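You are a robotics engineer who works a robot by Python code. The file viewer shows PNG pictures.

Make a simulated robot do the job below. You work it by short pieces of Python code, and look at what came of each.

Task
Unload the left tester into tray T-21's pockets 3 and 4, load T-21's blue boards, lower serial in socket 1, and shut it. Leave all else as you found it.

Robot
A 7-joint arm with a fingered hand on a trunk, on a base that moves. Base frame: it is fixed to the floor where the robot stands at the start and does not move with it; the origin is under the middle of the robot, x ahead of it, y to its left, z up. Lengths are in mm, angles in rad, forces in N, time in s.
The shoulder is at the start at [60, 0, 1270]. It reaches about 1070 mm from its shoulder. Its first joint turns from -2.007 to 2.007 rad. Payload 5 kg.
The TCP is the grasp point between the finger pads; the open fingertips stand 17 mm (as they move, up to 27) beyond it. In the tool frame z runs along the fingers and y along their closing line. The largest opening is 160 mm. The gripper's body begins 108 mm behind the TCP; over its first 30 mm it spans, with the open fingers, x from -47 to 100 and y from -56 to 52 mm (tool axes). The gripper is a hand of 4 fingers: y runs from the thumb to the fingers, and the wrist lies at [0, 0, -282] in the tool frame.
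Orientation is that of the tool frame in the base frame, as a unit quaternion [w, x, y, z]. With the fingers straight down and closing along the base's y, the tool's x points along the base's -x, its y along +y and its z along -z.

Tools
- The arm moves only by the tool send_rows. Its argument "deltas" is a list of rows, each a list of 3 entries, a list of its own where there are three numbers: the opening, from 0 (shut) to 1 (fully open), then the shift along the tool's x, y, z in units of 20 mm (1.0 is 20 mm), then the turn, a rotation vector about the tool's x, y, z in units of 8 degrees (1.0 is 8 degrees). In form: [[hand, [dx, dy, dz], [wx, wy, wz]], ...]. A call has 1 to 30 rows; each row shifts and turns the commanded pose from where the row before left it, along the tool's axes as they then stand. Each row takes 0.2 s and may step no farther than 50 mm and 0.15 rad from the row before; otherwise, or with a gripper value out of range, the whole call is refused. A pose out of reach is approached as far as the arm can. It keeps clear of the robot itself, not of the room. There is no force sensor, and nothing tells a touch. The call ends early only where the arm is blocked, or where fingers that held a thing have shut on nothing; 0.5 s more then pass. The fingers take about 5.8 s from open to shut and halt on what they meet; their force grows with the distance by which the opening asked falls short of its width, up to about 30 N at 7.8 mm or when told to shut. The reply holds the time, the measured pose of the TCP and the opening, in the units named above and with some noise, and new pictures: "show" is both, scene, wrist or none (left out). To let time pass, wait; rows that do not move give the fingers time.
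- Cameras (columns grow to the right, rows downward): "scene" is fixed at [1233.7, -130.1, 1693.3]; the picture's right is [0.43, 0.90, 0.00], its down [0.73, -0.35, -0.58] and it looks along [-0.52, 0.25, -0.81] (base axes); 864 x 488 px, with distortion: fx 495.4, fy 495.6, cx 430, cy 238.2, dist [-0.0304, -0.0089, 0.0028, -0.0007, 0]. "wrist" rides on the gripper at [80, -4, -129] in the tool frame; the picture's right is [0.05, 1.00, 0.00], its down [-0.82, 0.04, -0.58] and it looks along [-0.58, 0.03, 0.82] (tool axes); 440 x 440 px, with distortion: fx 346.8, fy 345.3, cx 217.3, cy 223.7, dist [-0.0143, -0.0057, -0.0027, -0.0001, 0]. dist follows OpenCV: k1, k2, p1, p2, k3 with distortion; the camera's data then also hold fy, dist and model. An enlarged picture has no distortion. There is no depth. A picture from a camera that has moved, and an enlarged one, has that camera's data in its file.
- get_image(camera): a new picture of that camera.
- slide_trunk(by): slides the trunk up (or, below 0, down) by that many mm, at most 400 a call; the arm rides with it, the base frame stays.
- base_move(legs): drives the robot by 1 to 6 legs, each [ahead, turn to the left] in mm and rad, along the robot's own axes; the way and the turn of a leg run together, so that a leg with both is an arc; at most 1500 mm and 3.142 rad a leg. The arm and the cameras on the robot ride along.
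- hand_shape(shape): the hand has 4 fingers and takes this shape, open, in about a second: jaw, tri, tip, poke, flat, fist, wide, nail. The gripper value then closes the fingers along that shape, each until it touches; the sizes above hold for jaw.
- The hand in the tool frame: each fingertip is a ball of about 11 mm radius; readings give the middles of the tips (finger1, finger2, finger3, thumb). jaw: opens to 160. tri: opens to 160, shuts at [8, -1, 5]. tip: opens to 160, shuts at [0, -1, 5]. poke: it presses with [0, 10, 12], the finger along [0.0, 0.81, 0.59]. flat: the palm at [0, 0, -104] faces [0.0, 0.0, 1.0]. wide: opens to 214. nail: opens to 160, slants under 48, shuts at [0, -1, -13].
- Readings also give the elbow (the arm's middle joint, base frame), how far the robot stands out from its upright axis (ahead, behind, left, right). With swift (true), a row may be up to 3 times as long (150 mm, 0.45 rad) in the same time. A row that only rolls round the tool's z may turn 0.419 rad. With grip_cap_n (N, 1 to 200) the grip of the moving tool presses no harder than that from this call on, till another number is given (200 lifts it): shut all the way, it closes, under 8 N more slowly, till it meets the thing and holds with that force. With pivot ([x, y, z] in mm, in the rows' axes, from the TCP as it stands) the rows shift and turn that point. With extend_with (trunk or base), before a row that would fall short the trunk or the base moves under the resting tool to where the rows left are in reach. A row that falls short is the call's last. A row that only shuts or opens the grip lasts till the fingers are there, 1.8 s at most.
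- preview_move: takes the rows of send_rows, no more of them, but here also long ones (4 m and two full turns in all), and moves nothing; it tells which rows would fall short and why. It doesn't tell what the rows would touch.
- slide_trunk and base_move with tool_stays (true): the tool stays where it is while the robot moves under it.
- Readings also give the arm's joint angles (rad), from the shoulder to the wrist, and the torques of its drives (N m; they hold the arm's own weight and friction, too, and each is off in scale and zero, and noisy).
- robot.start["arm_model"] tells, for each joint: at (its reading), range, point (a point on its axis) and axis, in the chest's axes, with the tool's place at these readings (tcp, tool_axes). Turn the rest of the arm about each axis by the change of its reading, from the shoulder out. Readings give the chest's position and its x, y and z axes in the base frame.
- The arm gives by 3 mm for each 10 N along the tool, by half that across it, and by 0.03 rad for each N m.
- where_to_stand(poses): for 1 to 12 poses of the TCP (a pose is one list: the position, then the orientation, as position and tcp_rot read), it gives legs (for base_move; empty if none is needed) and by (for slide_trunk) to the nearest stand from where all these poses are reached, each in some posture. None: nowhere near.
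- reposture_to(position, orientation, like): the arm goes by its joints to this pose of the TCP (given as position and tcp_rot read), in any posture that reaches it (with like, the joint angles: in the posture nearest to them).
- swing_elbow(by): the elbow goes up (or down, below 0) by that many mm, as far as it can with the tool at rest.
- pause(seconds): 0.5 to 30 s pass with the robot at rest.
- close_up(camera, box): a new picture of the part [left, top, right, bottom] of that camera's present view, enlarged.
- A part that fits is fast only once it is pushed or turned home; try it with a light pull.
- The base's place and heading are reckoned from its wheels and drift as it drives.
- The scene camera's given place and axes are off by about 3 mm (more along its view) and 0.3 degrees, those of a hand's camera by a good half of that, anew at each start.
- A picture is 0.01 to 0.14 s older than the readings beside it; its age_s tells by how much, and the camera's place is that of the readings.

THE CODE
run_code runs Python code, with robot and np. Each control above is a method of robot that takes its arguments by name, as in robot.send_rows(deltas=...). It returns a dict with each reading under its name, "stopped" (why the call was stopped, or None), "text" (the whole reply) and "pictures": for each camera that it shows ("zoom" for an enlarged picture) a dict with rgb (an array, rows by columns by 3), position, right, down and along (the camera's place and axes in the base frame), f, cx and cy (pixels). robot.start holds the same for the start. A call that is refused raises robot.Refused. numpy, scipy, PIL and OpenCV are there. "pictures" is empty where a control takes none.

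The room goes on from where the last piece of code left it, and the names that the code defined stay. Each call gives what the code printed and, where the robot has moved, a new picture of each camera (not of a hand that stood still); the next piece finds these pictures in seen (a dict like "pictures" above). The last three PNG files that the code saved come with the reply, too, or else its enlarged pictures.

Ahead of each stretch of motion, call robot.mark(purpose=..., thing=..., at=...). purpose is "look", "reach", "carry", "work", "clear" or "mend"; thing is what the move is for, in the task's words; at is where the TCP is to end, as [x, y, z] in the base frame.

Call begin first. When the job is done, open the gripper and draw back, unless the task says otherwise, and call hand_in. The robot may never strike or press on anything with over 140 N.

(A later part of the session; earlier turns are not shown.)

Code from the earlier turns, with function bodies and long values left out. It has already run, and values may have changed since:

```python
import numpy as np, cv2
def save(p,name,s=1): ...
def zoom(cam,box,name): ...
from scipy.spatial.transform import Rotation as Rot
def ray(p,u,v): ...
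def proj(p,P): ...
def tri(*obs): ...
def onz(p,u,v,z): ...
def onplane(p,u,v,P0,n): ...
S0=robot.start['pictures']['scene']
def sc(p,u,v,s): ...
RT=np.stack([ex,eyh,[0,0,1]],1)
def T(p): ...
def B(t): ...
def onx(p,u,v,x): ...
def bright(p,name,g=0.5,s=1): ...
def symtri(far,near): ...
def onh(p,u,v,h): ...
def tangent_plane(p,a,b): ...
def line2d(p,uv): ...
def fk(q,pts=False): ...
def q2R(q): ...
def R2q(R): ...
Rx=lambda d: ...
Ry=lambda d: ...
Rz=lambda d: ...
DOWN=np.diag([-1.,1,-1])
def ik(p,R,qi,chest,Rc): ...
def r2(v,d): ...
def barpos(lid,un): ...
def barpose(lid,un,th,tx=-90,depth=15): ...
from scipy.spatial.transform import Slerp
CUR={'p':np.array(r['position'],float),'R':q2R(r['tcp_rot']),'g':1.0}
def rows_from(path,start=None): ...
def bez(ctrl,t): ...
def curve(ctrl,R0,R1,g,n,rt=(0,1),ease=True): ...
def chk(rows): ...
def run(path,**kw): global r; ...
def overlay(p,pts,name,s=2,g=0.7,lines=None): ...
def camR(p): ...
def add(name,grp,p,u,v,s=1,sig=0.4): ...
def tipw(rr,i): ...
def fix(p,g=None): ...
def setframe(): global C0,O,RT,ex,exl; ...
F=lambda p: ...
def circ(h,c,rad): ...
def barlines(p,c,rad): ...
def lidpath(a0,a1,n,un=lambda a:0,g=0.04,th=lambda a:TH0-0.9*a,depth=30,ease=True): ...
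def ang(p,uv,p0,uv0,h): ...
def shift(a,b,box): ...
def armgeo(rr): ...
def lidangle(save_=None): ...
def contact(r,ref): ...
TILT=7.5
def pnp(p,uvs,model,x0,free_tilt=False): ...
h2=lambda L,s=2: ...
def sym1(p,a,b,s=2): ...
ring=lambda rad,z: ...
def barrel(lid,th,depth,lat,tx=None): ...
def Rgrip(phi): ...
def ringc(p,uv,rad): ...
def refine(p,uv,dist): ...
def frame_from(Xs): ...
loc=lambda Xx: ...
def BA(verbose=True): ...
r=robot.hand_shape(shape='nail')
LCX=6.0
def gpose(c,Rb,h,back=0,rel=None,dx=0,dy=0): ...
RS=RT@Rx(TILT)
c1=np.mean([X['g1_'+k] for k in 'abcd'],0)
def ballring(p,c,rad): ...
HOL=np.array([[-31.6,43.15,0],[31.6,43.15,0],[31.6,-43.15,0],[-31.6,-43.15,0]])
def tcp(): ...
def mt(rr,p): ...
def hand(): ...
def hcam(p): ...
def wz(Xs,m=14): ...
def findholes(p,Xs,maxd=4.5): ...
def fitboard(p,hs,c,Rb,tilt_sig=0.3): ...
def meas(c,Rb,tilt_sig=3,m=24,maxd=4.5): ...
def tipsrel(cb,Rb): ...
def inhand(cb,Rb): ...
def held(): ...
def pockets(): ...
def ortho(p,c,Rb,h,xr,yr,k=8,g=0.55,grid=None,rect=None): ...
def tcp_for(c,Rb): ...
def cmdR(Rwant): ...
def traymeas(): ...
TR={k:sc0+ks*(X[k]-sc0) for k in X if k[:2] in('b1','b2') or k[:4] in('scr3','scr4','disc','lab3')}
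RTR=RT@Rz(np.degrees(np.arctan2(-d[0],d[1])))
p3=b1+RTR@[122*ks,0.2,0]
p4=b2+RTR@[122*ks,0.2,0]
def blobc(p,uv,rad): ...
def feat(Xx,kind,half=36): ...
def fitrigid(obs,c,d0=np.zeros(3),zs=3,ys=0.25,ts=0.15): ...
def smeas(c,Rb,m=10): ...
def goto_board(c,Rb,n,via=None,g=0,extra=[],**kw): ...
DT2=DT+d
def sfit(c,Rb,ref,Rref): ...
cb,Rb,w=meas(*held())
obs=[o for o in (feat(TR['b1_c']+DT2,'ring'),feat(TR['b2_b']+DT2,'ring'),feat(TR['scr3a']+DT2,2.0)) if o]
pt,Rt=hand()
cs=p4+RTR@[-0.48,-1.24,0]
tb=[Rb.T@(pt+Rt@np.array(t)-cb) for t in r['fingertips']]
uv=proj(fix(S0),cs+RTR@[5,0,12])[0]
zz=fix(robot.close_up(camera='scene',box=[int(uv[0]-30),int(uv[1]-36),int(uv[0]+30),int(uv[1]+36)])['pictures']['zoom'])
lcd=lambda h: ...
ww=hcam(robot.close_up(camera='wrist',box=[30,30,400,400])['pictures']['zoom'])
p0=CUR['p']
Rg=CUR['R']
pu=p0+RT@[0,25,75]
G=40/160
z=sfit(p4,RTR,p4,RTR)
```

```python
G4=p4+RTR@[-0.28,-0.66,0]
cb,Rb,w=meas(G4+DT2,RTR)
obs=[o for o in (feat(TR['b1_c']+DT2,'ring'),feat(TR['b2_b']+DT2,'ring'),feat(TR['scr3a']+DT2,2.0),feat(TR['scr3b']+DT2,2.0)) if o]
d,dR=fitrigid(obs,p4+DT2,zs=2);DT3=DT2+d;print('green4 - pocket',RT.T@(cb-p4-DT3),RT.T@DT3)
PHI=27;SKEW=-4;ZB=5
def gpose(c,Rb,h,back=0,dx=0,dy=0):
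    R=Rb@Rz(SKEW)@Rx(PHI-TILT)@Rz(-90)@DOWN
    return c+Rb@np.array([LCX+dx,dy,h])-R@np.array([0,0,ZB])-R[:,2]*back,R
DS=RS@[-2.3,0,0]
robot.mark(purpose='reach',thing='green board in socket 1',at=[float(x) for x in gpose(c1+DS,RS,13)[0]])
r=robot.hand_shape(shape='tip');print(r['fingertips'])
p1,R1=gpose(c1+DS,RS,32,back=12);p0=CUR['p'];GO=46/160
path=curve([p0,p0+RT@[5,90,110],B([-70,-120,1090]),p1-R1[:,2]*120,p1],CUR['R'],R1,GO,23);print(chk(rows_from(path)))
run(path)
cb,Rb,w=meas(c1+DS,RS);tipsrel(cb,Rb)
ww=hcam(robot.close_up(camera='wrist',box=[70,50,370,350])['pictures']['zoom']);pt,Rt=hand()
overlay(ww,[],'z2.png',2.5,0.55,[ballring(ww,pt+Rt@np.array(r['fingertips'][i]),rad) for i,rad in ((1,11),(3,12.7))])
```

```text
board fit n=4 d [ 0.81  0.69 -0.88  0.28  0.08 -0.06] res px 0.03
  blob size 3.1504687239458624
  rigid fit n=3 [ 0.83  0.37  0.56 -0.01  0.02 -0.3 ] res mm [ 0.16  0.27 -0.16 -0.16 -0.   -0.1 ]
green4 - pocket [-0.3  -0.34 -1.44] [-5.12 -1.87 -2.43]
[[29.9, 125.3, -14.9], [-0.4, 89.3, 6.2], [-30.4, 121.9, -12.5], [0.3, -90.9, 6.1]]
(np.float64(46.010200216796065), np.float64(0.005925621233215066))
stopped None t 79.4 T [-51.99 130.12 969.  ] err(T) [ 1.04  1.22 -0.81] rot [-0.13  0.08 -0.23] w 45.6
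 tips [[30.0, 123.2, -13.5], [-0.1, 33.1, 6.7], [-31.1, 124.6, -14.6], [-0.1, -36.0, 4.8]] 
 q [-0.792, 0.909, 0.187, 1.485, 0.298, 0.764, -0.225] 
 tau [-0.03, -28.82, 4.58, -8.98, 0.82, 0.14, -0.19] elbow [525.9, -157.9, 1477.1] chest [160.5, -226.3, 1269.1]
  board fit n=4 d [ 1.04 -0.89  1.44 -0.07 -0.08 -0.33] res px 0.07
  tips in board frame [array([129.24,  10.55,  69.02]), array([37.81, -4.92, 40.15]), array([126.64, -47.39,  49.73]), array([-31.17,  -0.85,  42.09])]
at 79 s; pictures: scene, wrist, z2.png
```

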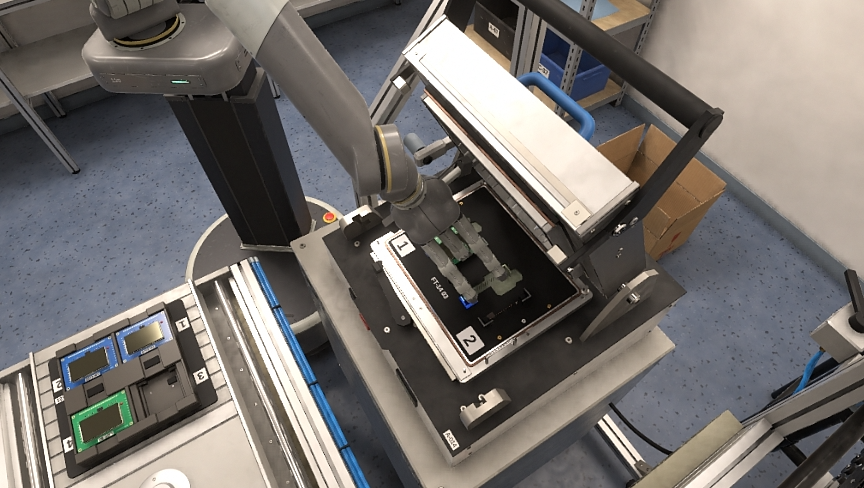

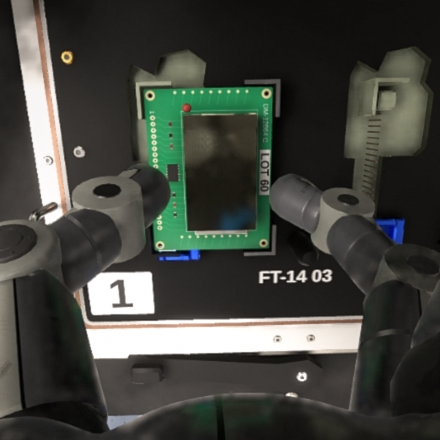

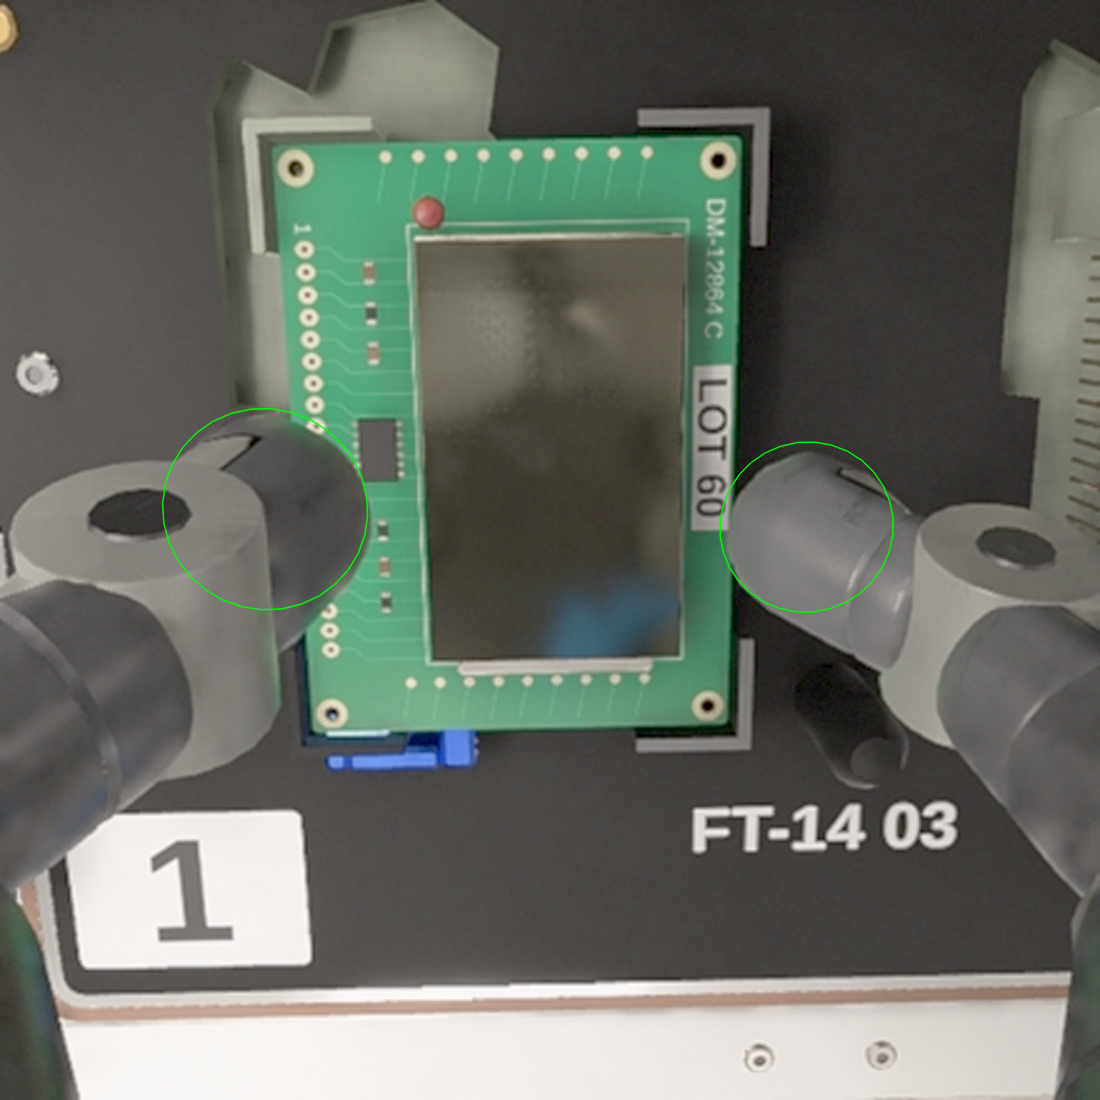

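```python
SKEW=0
pg,Rg=gpose(cb,RS@Rz(-0.3),12.3,dx=0.3,dy=0.7);Rg=cmdR(Rg);GO=44/160
run(curve([CUR['p'],pg+RS[:,2]*14,pg],CUR['R'],Rg,GO,5,rt=(0,.7)))
cb,Rb,w=meas(cb,Rb);tipsrel(cb,Rb);overlay(w,[],'z1.png',2,0.6)
```

```text
stopped None t 80.7 T [-51.2  137.67 940.9 ] err(T) [ 0.09  1.19 -0.08] rot [ 0.22 -0.09  0.13] w 44.1
 tips [[29.0, 121.3, -12.1], [0.1, 32.0, 5.9], [-31.1, 124.6, -14.6], [-0.2, -35.2, 4.2]] 
 q [-0.782, 0.981, 0.213, 1.435, 0.278, 0.761, -0.291] 
 tau [0.28, -29.4, 4.81, -8.46, 0.85, 0.14, -0.02] elbow [541.4, -158.8, 1451.3] chest [160.4, -226.2, 1269.1]
  board fit n=4 d [-0.26  0.84 -1.48  0.02  0.08  0.17] res px 0.05
  tips in board frame [array([127.71,  21.81,  39.98]), array([38.55,  0.4 , 13.04]), array([131.28, -35.54,  21.86]), array([-28.65,  -0.74,  14.41])]
at 81 s; pictures: scene, wrist, z1.png
```

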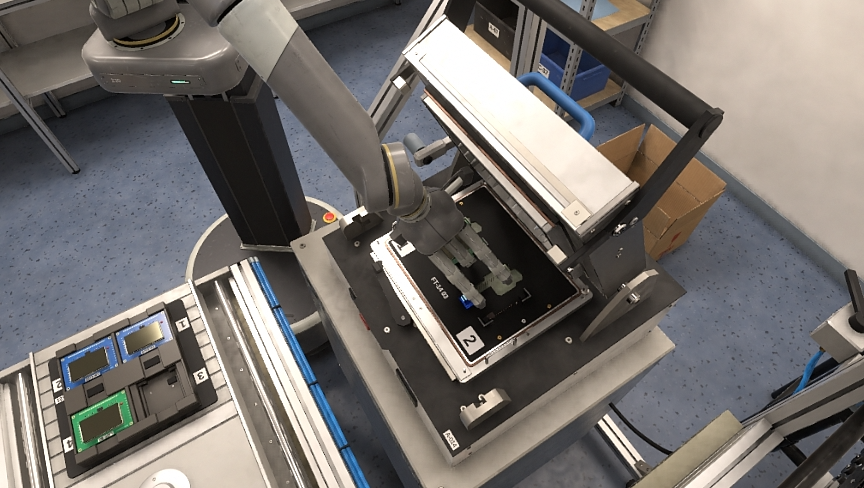

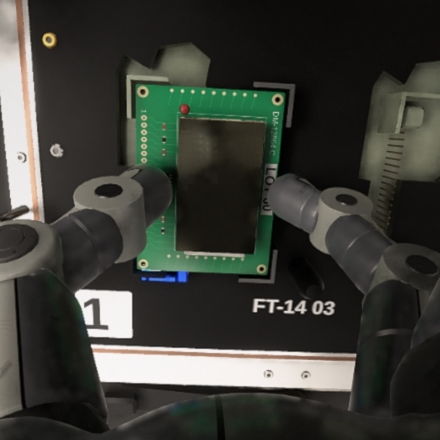

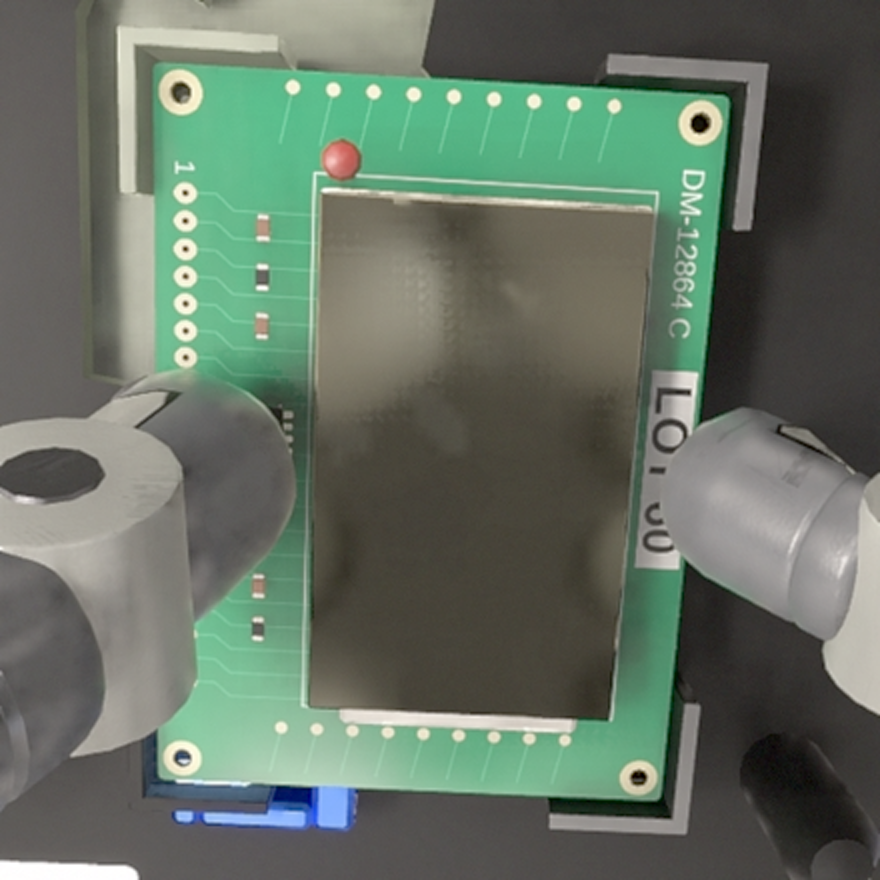

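```python
p0=CUR['p']+RS@[-0.3,0,-2.2];Rg=CUR['R']
run([(p0,Rg,GO),(p0,Rg,0)],grip_cap_n=14)
cb,Rb,w=meas(cb,Rb);tipsrel(cb,Rb);IH=inhand(cb,Rb);overlay(w,[],'z1.png',1.5,0.6)
SEAT1=(cb.copy(),Rb.copy());seat1img=w
robot.mark(purpose='carry',thing='green board from socket 1 to pocket 3',at=[float(x) for x in gpose(p3+DT3,RTR,13)[0]])
run([(p0+RS[:,2]*h,Rg,0) for h in (2,5,9)])
cb,Rb,w=meas(*held());tipsrel(cb,Rb);IH=inhand(cb,Rb);overlay(w,[],'z2.png',1.5,0.6)
```

```text
stopped None t 82.4 T [-50.89 137.74 940.9 ] err(T) [0.69 0.97 2.1 ] rot [ 0.3  -0.14 -0.05] w 29.6
 tips [[30.2, 118.2, -8.8], [-0.2, 24.5, 6.2], [-29.9, 117.7, -8.0], [-0.3, -27.5, 5.0]] 
 q [-0.782, 0.983, 0.213, 1.435, 0.278, 0.759, -0.291] 
 tau [-0.13, -26.23, 4.27, -7.26, 0.26, 0.06, -0.15] elbow [540.7, -158.2, 1451.8] chest [160.1, -226.5, 1269.1]
  board fit n=4 d [ 1.02 -0.11 -2.14  0.06 -0.01 -0.17] res px 0.04
  tips in board frame [array([123.28,  24.2 ,  37.34]), array([29.75,  0.34, 12.61]), array([123.07, -32.03,  16.1 ]), array([-22.25,  -0.38,  13.56])]
stopped None t 83.5 T [-50.8  136.73 946.9 ] err(T) [ 0.79  1.13 -0.83] rot [ 0.2  -0.07  0.04] w 27.8
 tips [[30.0, 96.6, 3.0], [-0.1, 22.7, 7.0], [-29.5, 99.0, 2.6], [-0.3, -27.5, 5.0]] 
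 q [-0.782, 0.969, 0.213, 1.442, 0.274, 0.768, -0.288] 
 tau [-0.04, -29.11, 4.53, -9.65, 0.65, 0.05, -0.17] elbow [539.7, -156.9, 1457.0] chest [160.6, -226.2, 1269.1]
  board fit n=4 d [ 0.39  0.32 -0.78  3.13  2.7   0.88] res px 0.06
  tips in board frame [array([100.38,  27.63,  30.16]), array([26.94,  0.68, 13.93]), array([103.07, -29.48,  13.47]), array([-23.3 ,   0.4 ,  13.27])]
at 83 s; pictures: scene, wrist, z1.png, z2.png
```

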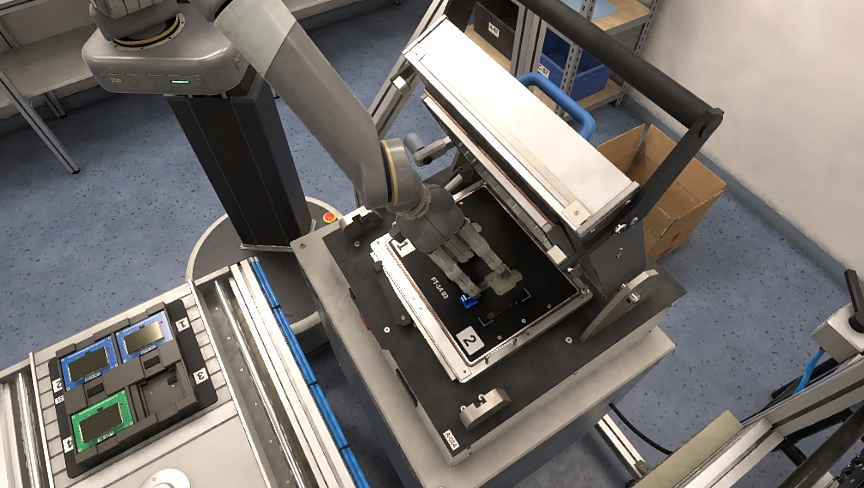

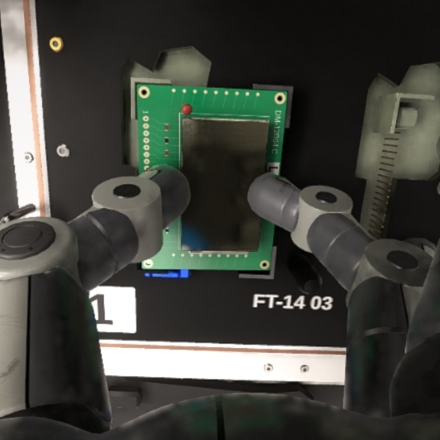

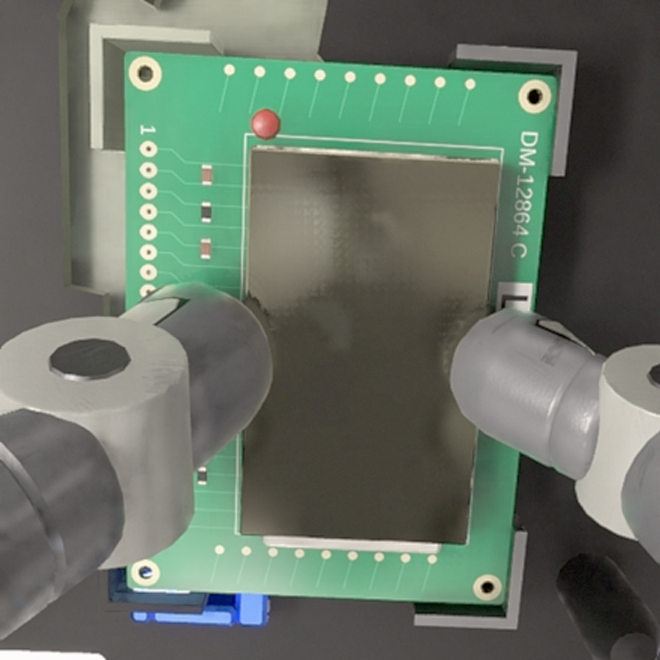

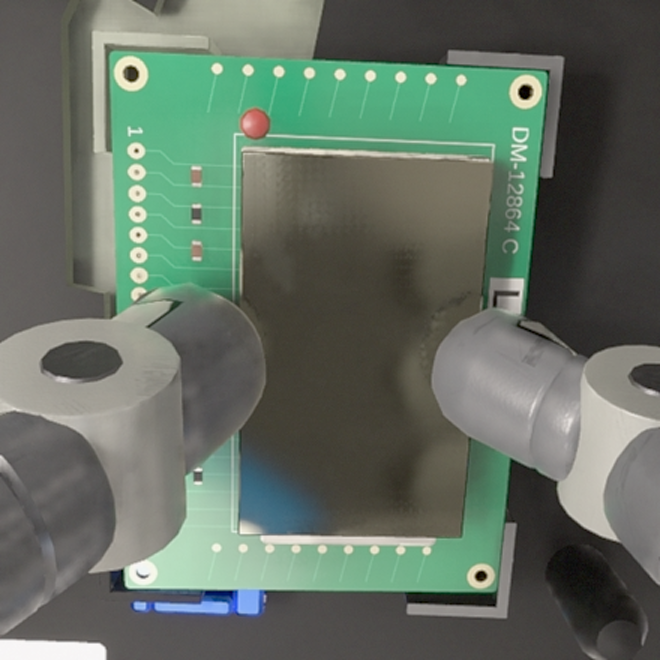

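```python
p0=CUR['p']
run([(p0+RS[:,2]*h,Rg,0) for h in (1,2.5,4,6)])
cb,Rb,w=meas(*held());tipsrel(cb,Rb);IH=inhand(cb,Rb);overlay(w,[],'z2.png',2,0.6)
print(RS.T@(cb-SEAT1[0]),np.degrees(Rot.from_matrix(SEAT1[1].T@Rb).as_rotvec()))
```

```text
stopped None t 84.8 T [-49.98 134.93 952.8 ] err(T) [ 1.61  0.12 -0.87] rot [ 0.29  0.04 -0.1 ] w 27.8
 tips [[29.6, 95.2, 4.1], [-0.1, 22.7, 7.0], [-30.1, 93.6, 5.1], [-0.3, -27.5, 5.0]] 
 q [-0.778, 0.958, 0.211, 1.443, 0.271, 0.777, -0.288] 
 tau [0.38, -29.39, 4.0, -9.94, 0.63, -0.06, -0.12] elbow [537.8, -159.2, 1458.4] chest [160.4, -226.2, 1269.1]
  board fit n=3 d [-0.22  0.2  -0.1   3.93  0.31  0.15] res px 0.01
  tips in board frame [array([99.19, 29.06, 27.62]), array([27.09,  1.38, 14.11]), array([ 97.89, -28.91,  13.26]), array([-23.14,   1.17,  13.2 ])]
[ 0.11  0.53 14.15] [7.05 3.2  0.87]
at 85 s; pictures: scene, wrist, z2.png
```

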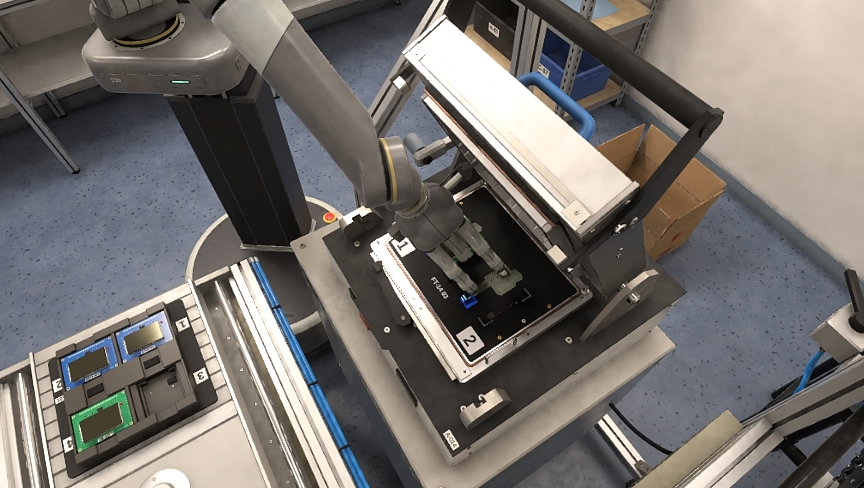

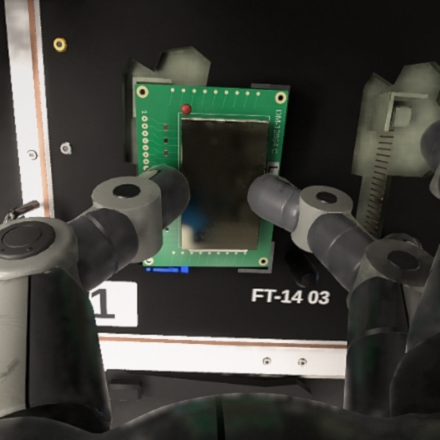

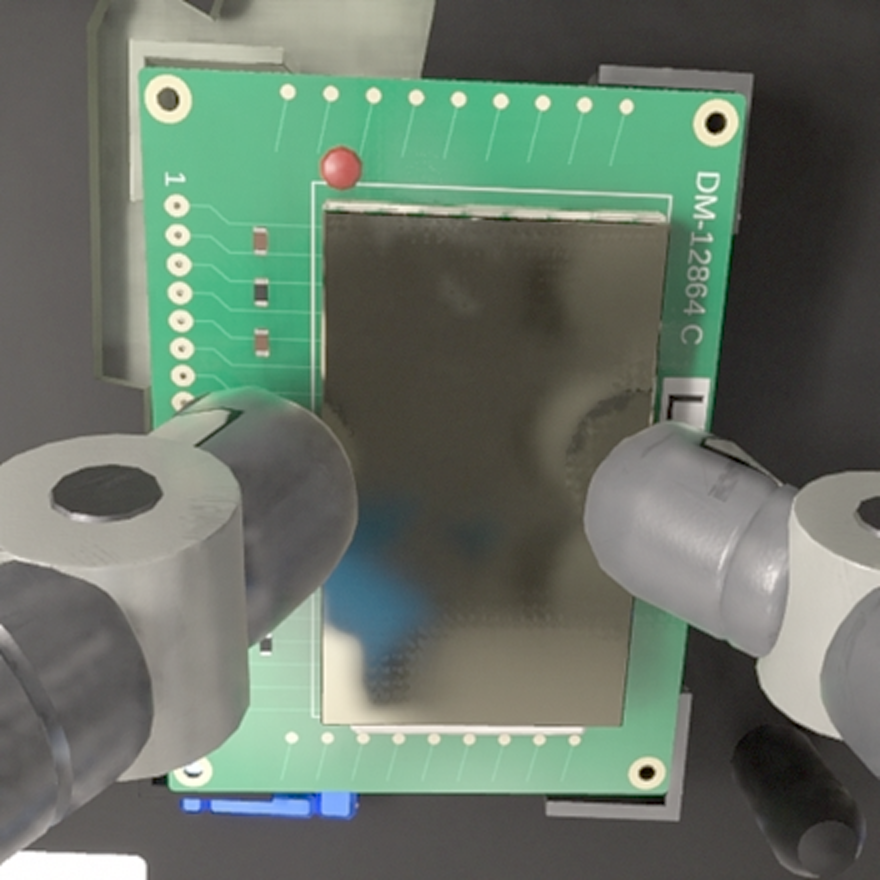

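```python
cb,Rb,w=meas(*held(),tilt_sig=10);tipsrel(cb,Rb);IH=inhand(cb,Rb)
print(RS.T@(cb-SEAT1[0]),np.degrees(Rot.from_matrix(SEAT1[1].T@Rb).as_rotvec()))
COR=np.array([[-35,46.5,-1.6],[35,46.5,-1.6],[35,-46.5,-1.6],[-35,-46.5,-1.6]])
print((cb+COR@Rb.T-SEAT1[0])@SEAT1[1]-COR)
wf=hcam(robot.close_up(camera='wrist',box=[80,30,360,310])['pictures']['zoom'])
cS=SEAT1[0]+RS@[-0.8,0,2.1]
save(np.hstack([ortho(seat1img,*SEAT1,3,(-50,50),(-60,60),7,rect=[(0,0,38.5,49.8)]),ortho(wf,cS,SEAT1[1],3,(-50,50),(-60,60),7,rect=[(0,0,38.5,49.8)])]),'z1.png')
```

```text
board fit n=3 d [-0.02  0.02 -0.11  0.1  -0.37  0.02] res px 0.0
  tips in board frame [array([99.4 , 29.05, 27.03]), array([27.2 ,  1.37, 14.04]), array([ 97.98, -28.94,  12.79]), array([-23.04,   1.19,  13.46])]
[ 0.08  0.56 14.04] [7.15 2.83 0.86]
[[-0.51 -0.25 21.55]
 [-0.6   1.02 18.17]
 [ 0.51  1.76  6.57]
 [ 0.61  0.49  9.94]]
at 85 s; pictures: z1.png
```

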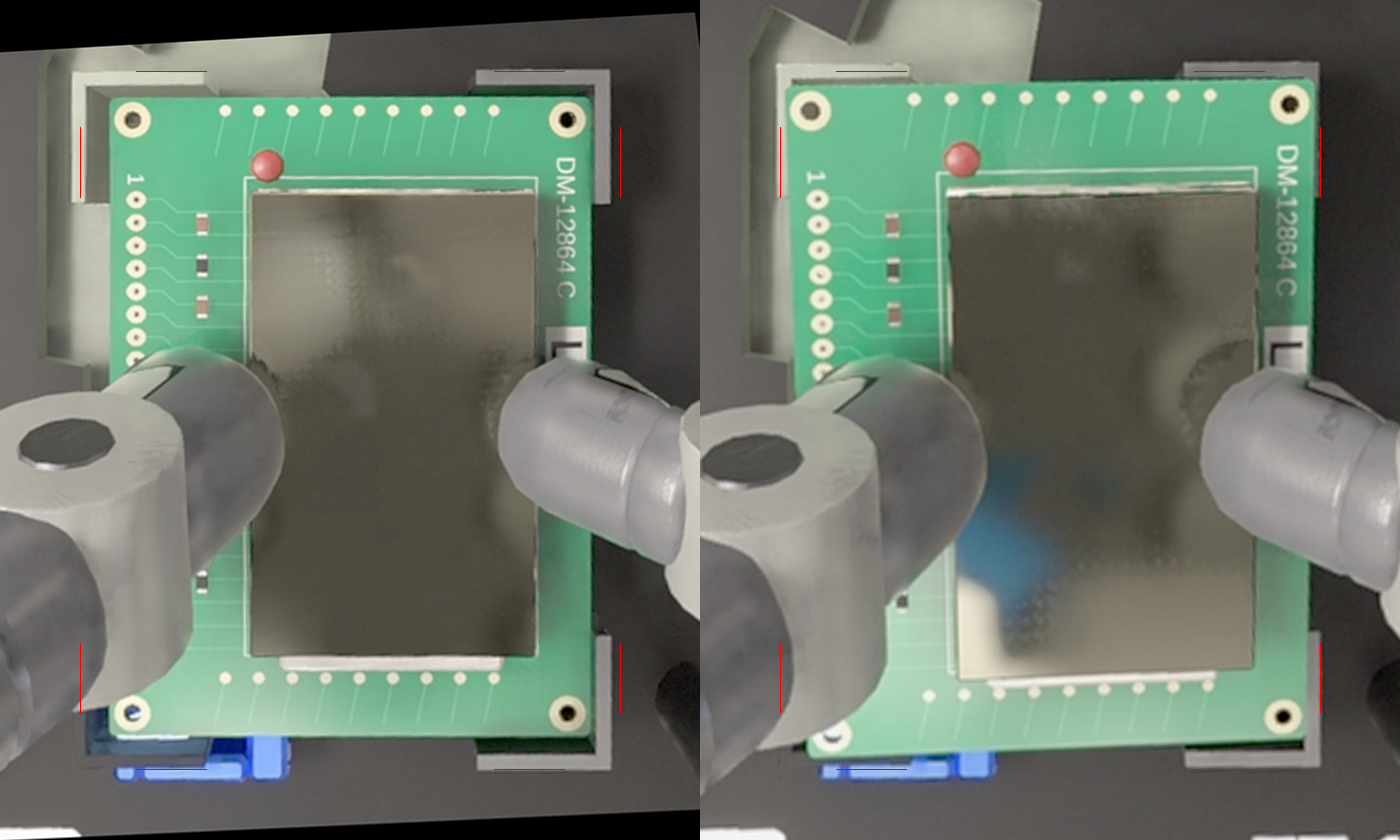

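```python
p0=CUR['p'];Rn=Rot.from_rotvec(RS[:,2]*np.radians(-0.85)).as_matrix()@CUR['R']
robot.mark(purpose='mend',thing='green board in socket 1 (grip anew)',at=[float(x) for x in p0+RS@[-1.1,0,-13]])
run([(p0+RS@np.array(d),Rn,0) for d in ([-1.1,0,-1],[-1.1,0,-3.5],[-1.1,0,-6.5],[-1.1,0,-9],[-1.1,0,-11],[-1.1,0,-13])])
cb,Rb,w=meas(cS,SEAT1[1],tilt_sig=10);tipsrel(cb,Rb)
save(ortho(w,cb,Rb,3,(-50,50),(-60,60),7,rect=[(0,0,38.5,49.8)]),'z1.png')
```

```text
stopped None t 86.5 T [-49.69 135.81 943.5 ] err(T) [ 3.   -0.71  2.71] rot [ 0.19 -0.43 -0.17] w 28.9
 tips [[30.4, 95.4, 5.2], [-0.2, 23.3, 5.1], [-30.2, 93.6, 4.7], [-0.3, -27.5, 5.0]] 
 q [-0.78, 0.972, 0.215, 1.45, 0.288, 0.74, -0.278] 
 tau [-0.53, -25.79, 4.49, -6.7, 0.34, 0.12, -0.01] elbow [538.4, -158.8, 1454.1] chest [160.1, -226.6, 1269.2]
  board fit n=4 d [-0.22  0.1  -1.16 -0.07  1.5  -0.2 ] res px 0.08
  tips in board frame [array([100.07,  27.73,  28.35]), array([28.12, -0.46, 15.56]), array([ 98.47, -29.41,   8.13]), array([-22.65,  -0.15,  13.88])]
at 86 s; pictures: scene, wrist, z1.png
```

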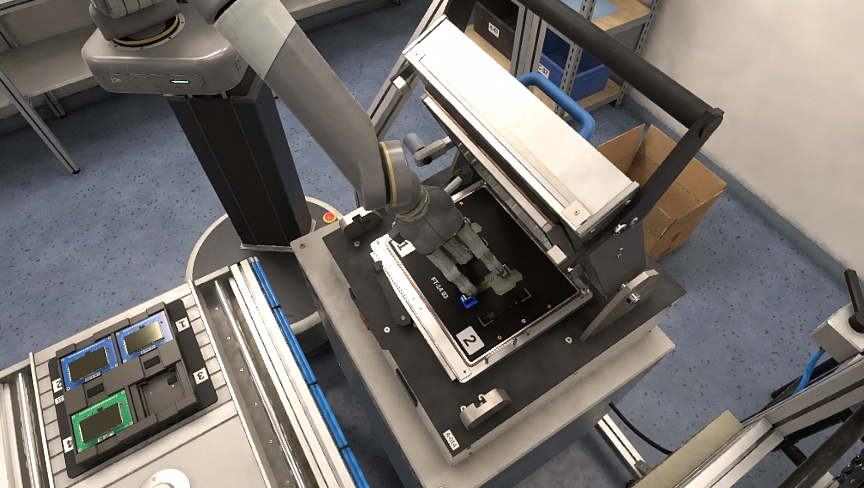

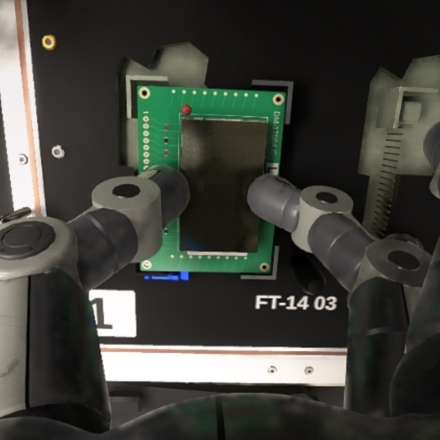

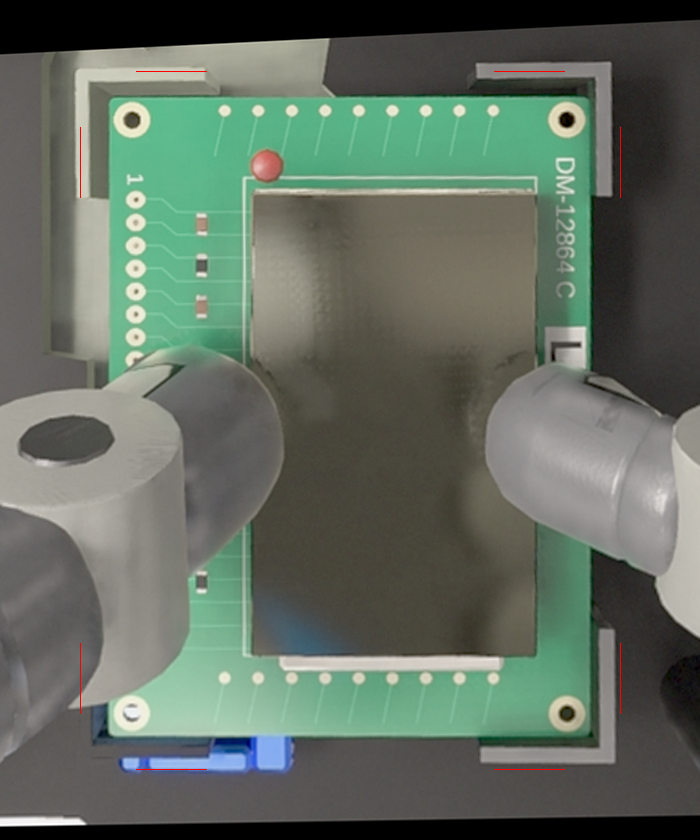

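```python
p0=CUR['p'];Rg=CUR['R']
run([(p0,Rg,GO),(p0+RS@[0.8,0,-2],Rg,GO),(p0+RS@[0.8,0,-3.7],Rg,GO)])
cb,Rb,w=meas(cS,SEAT1[1],tilt_sig=10);tipsrel(cb,Rb)
save(ortho(w,cb,Rb,3,(-50,50),(-60,60),7,rect=[(0,0,38.5,49.8)]),'z1.png')
```

```text
stopped None t 88.2 T [-50.67 136.01 940.  ] err(T) [ 1.22 -0.99  2.88] rot [ 0.07  0.21 -0.02] w 45.0
 tips [[29.9, 124.5, -15.7], [0.0, 33.1, 6.1], [-30.0, 120.7, -9.5], [-0.2, -35.0, 5.0]] 
 q [-0.785, 0.983, 0.209, 1.435, 0.279, 0.761, -0.274] 
 tau [-0.88, -24.57, 3.35, -6.31, -0.18, -0.25, -0.21] elbow [542.8, -158.9, 1451.1] chest [160.0, -226.7, 1269.2]
  board fit n=4 d [-0.6   0.1  -2.93 -0.14 -0.08  0.07] res px 0.09
  tips in board frame [array([131.24,  19.45,  41.89]), array([39.46, -0.17, 11.66]), array([126.67, -34.74,  15.75]), array([-28.64,   0.09,  12.94])]
at 88 s; pictures: scene, wrist, z1.png
```

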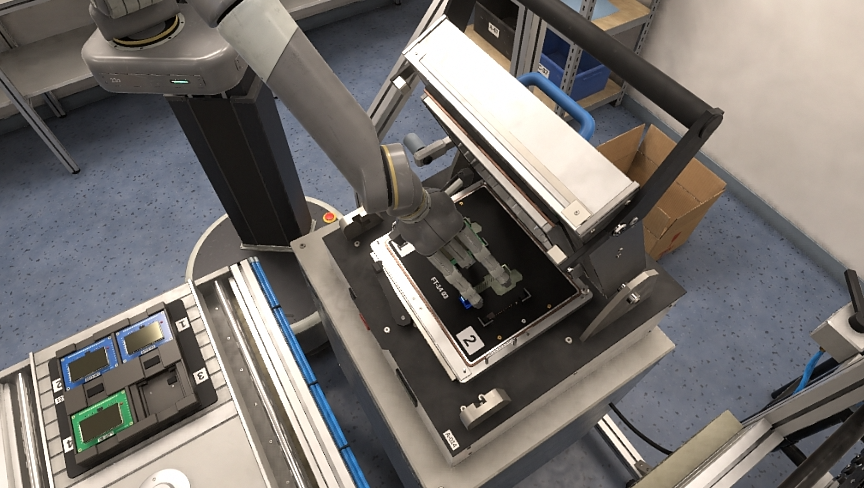

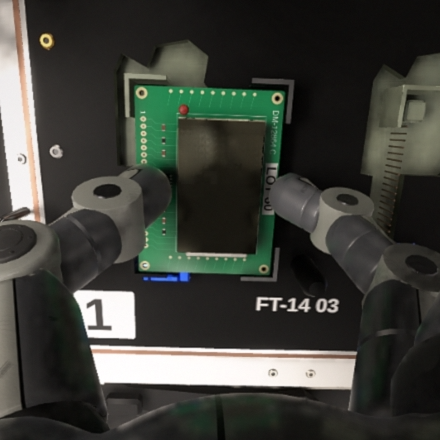

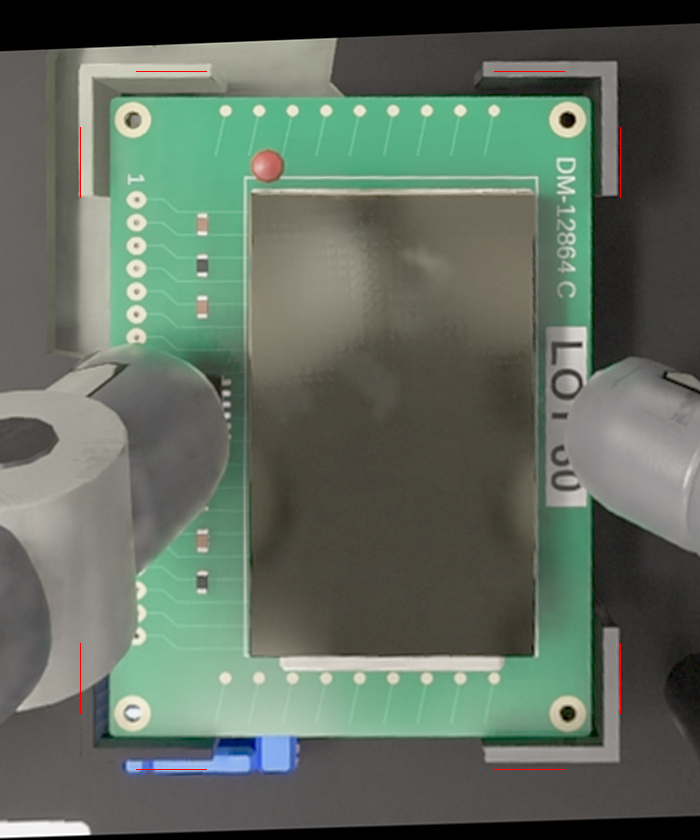

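```python
cS=cb+RS@[0,0,2.5];RS1=Rb
Rg=Rot.from_rotvec(RS[:,1]*np.radians(0.6)).as_matrix()@CUR['R'];p0=CUR['p']+RS@[-0.6,0,1.6]
run([(p0,Rg,GO),(p0,Rg,0)],grip_cap_n=4)
cb,Rb,w=meas(cS,RS1);tipsrel(cb,Rb);IH=inhand(cb,Rb);w_a=w
run([(p0+RS[:,2]*h,Rg,0) for h in (1,2.5,4.5,6.5,8)])
cb,Rb,w=meas(*held(),tilt_sig=10);tipsrel(cb,Rb);IH=inhand(cb,Rb)
overlay({'rgb':np.hstack([w_a['rgb'],w['rgb']])},[],'z1.png',1.6,0.6)
```

```text
stopped None t 89.9 T [-51.08 135.95 940.5 ] err(T) [ 1.41 -0.84  1.8 ] rot [ 0.24 -0.04 -0.18] w 33.1
 tips [[30.0, 117.9, -9.3], [0.7, 31.6, 6.8], [-30.9, 113.1, -5.3], [0.8, -25.7, 3.7]] 
 q [-0.785, 0.983, 0.208, 1.433, 0.276, 0.768, -0.274] 
 tau [-0.05, -26.6, 4.08, -8.02, 0.37, -0.04, -0.17] elbow [542.8, -158.9, 1451.1] chest [160.2, -226.5, 1269.1]
  board fit n=4 d [ 1.22 -0.03 -1.32  0.31  0.16 -0.13] res px 0.12
  tips in board frame [array([122.83,  21.97,  35.97]), array([36.08,  0.86, 11.59]), array([117.17, -33.95,  11.71]), array([-21.2 ,   0.6 ,  14.97])]
stopped None t 91.3 T [-50.04 136.25 946.6 ] err(T) [ 2.44  0.5  -0.04] rot [ 0.16 -0.08 -0.36] w 33.5
 tips [[29.4, 112.4, -4.7], [0.7, 31.6, 6.8], [-30.0, 111.4, -4.5], [0.2, -26.7, 3.2]] 
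 q [-0.784, 0.972, 0.206, 1.435, 0.272, 0.777, -0.271] 
 tau [-0.88, -29.64, 3.83, -8.95, 0.75, 0.29, -0.06] elbow [538.1, -156.2, 1455.6] chest [160.4, -226.3, 1269.1]
  board fit n=4 d [-0.49 -0.09 -0.06 -1.41 -0.75 -0.04] res px 0.11
  tips in board frame [array([118.2 ,  22.42,  30.55]), array([36.72,  0.69, 11.19]), array([116.13, -32.9 ,   9.  ]), array([-21.51,  -0.42,  15.59])]
at 91 s; pictures: scene, wrist, z1.png
```

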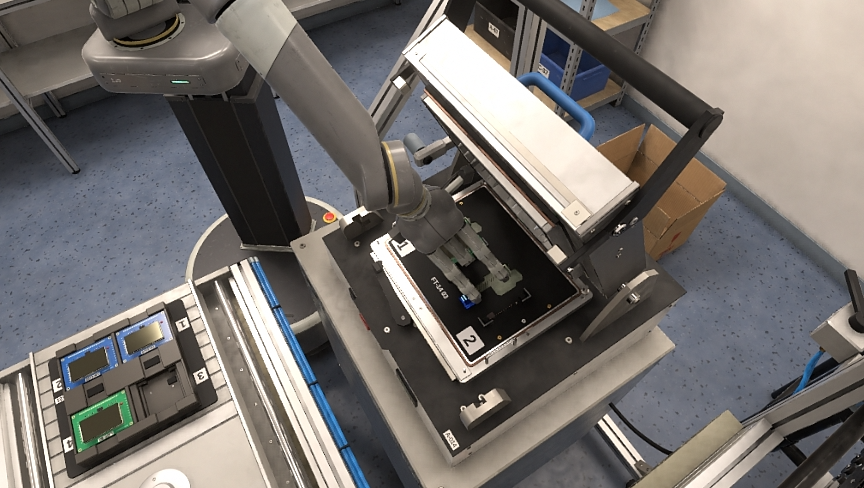

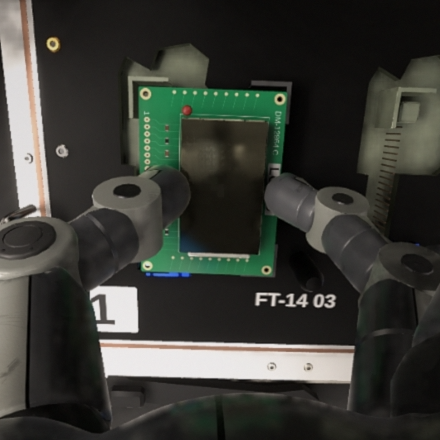

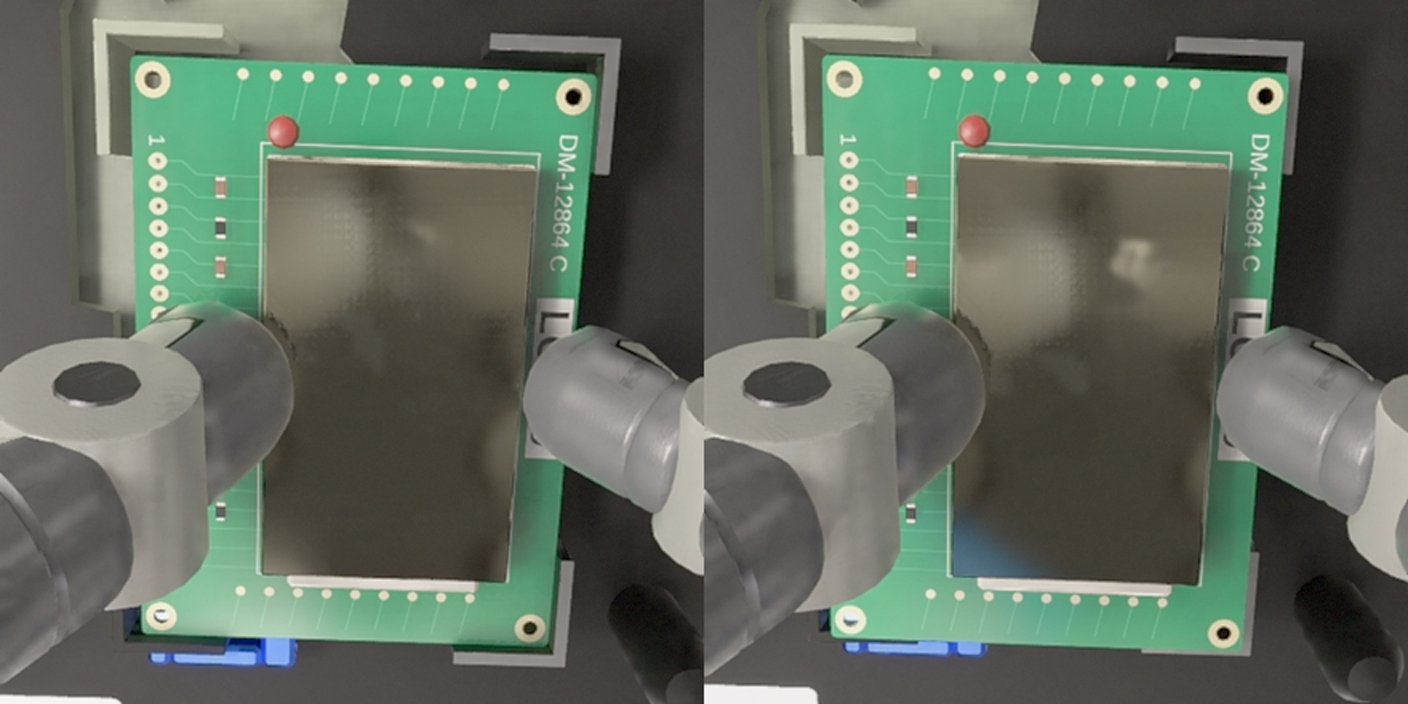

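```python
robot.mark(purpose='carry',thing='green board from socket 1 to pocket 3',at=[float(x) for x in gpose(p3+DT3,RTR,13)[0]])
p0=CUR['p']
run([(p0-Rg[:,2]*h*0.5+RS[:,2]*h*0.5,Rg,0) for h in (1.5,3.5,6,8)])
cb,Rb,w=meas(*held(),tilt_sig=10);tipsrel(cb,Rb);IH=inhand(cb,Rb)
print(RS.T@(cb-cS),np.degrees(Rot.from_matrix(RS1.T@Rb).as_rotvec()))
```

```text
stopped None t 92.6 T [-51.18 133.05 953.7 ] err(T) [ 1.29 -0.35 -0.46] rot [ 0.16 -0.08 -0.36] w 33.5
 tips [[29.8, 110.9, -3.7], [0.7, 31.6, 6.8], [-30.0, 111.4, -4.5], [0.2, -26.7, 3.2]] 
 q [-0.782, 0.956, 0.206, 1.442, 0.267, 0.785, -0.271] 
 tau [-0.33, -29.16, 4.62, -8.81, 0.7, 0.29, -0.12] elbow [535.5, -158.1, 1460.5] chest [160.5, -226.2, 1269.1]
  board fit n=4 d [-0.02  0.01 -0.01  0.04 -0.   -0.  ] res px 0.1
  tips in board frame [array([116.71,  23.18,  29.78]), array([36.74,  0.69, 11.2 ]), array([116.15, -32.91,   9.03]), array([-21.49,  -0.43,  15.6 ])]
[ 0.75 -1.47 14.37] [-1.15 -0.65 -0.33]
at 93 s; pictures: scene, wrist, 182_zoom.png
```

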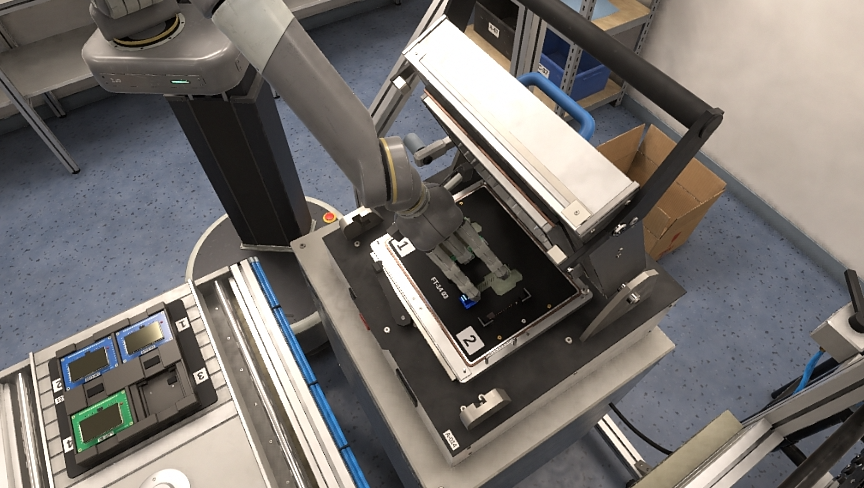

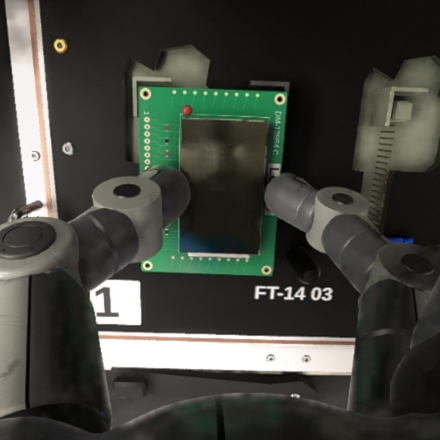

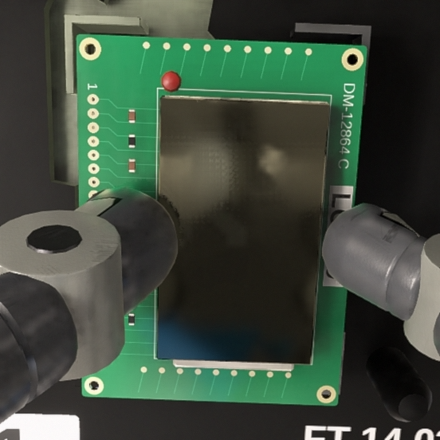

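```python
def smooth(ctrl,R0,R1,g,n,rt=(0.1,0.9)):
    tt=np.linspace(0,1,400);pp=np.array([bez(ctrl,t) for t in tt]);s=np.r_[0,np.cumsum(np.linalg.norm(np.diff(pp,axis=0),axis=1))];s/=s[-1]
    sl=Slerp([0,1],Rot.from_matrix([R0,R1]));out=[]
    for i in range(1,n+1):
        u=i/n;u=0.9*(3*u*u-2*u**3)+0.1*u
        out.append((bez(ctrl,np.interp(u,s,tt)),sl(float(np.clip((u-rt[0])/(rt[1]-rt[0]),0,1))).as_matrix(),g))
    return out
RTRh=Rz(-0.2)@RTR
ph,Rh=tcp_for(p3+DT2+[0,0,11],RTRh);p0=CUR['p']
path=smooth([p0,p0-Rg[:,2]*120,B([-90,-250,1060]),ph+[0,10,130],ph],CUR['R'],cmdR(Rh),0,30);print(chk(rows_from(path)))
run(path)
cb,Rb,w=meas(*held(),tilt_sig=10);tipsrel(cb,Rb);IH=inhand(cb,Rb)
G4H=G4+HOL@RTR.T
obs=[o for o in (feat(TR['b1_b']+DT2,'ring'),feat(TR['b1_c']+DT2,'ring'),feat(G4H[0]+DT2,'ring'),feat(G4H[1]+DT2,'ring'),feat(G4H[2]+DT2,'ring'),feat(G4H[3]+DT2,'ring')) if o]
d,dR=fitrigid(obs,p3+DT2,zs=2,ys=.5);DT4=DT2+d
print('board-pocket',RT.T@(cb-p3-DT4),np.degrees(Rot.from_matrix((dR@RTR).T@Rb).as_rotvec()))
z=sfit(cb-DT4,Rb,p3,RTR);overlay(z,[],'z1.png',1.2,0.6)
wf=hcam(robot.close_up(camera='wrist',box=[60,30,360,330])['pictures']['zoom'])
save(ortho(wf,cb,dR@RTR,3-(cb-p3-DT4)[2],(-60,60),(-75,65),7,rect=[(0,0,35,46.5),(0,-30,35,46.5)]),'z2.png')
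```

```text
(np.float64(32.58896254681842), np.float64(0.006595079174600872))
stopped None t 98.9 T [-118.57 -441.16  854.1 ] err(T) [ 1.82  0.06 -0.32] rot [-0.05 -0.09  0.04] w 33.5
 tips [[29.9, 106.0, -1.3], [0.7, 31.6, 6.8], [-29.5, 114.3, -5.0], [0.2, -26.7, 3.2]] 
 q [0.005, 1.141, 0.058, 1.311, 0.003, 1.094, -1.082] 
 tau [0.37, -30.04, 2.15, -7.85, 0.71, 0.58, -0.09] elbow [535.4, -436.3, 1393.9] chest [161.5, -228.3, 1270.6]
  board fit n=4 d [-0.18  0.   -0.09 -0.46 -0.07 -0.03] res px 0.09
  tips in board frame [array([111.97,  24.02,  27.85]), array([36.94,  0.61, 11.25]), array([119.27, -32.67,   9.31]), array([-21.3 ,  -0.57,  15.71])]
  rigid fit n=4 [ 0.51  2.02 -1.13  0.05  0.01 -0.07] res mm [-0.    0.05 -0.04 -0.06  0.09 -0.01 -0.04  0.02]
board-pocket [-0.71 -2.12 12.04] [-0.72 -0.05  0.23]
  scene hole offsets [0, 1] [[-0.09, -0.36], [-0.25, -0.29]] -> board-ref [-0.88 -2.44 12.04]
at 99 s; pictures: scene, wrist, z1.png, z2.png
```

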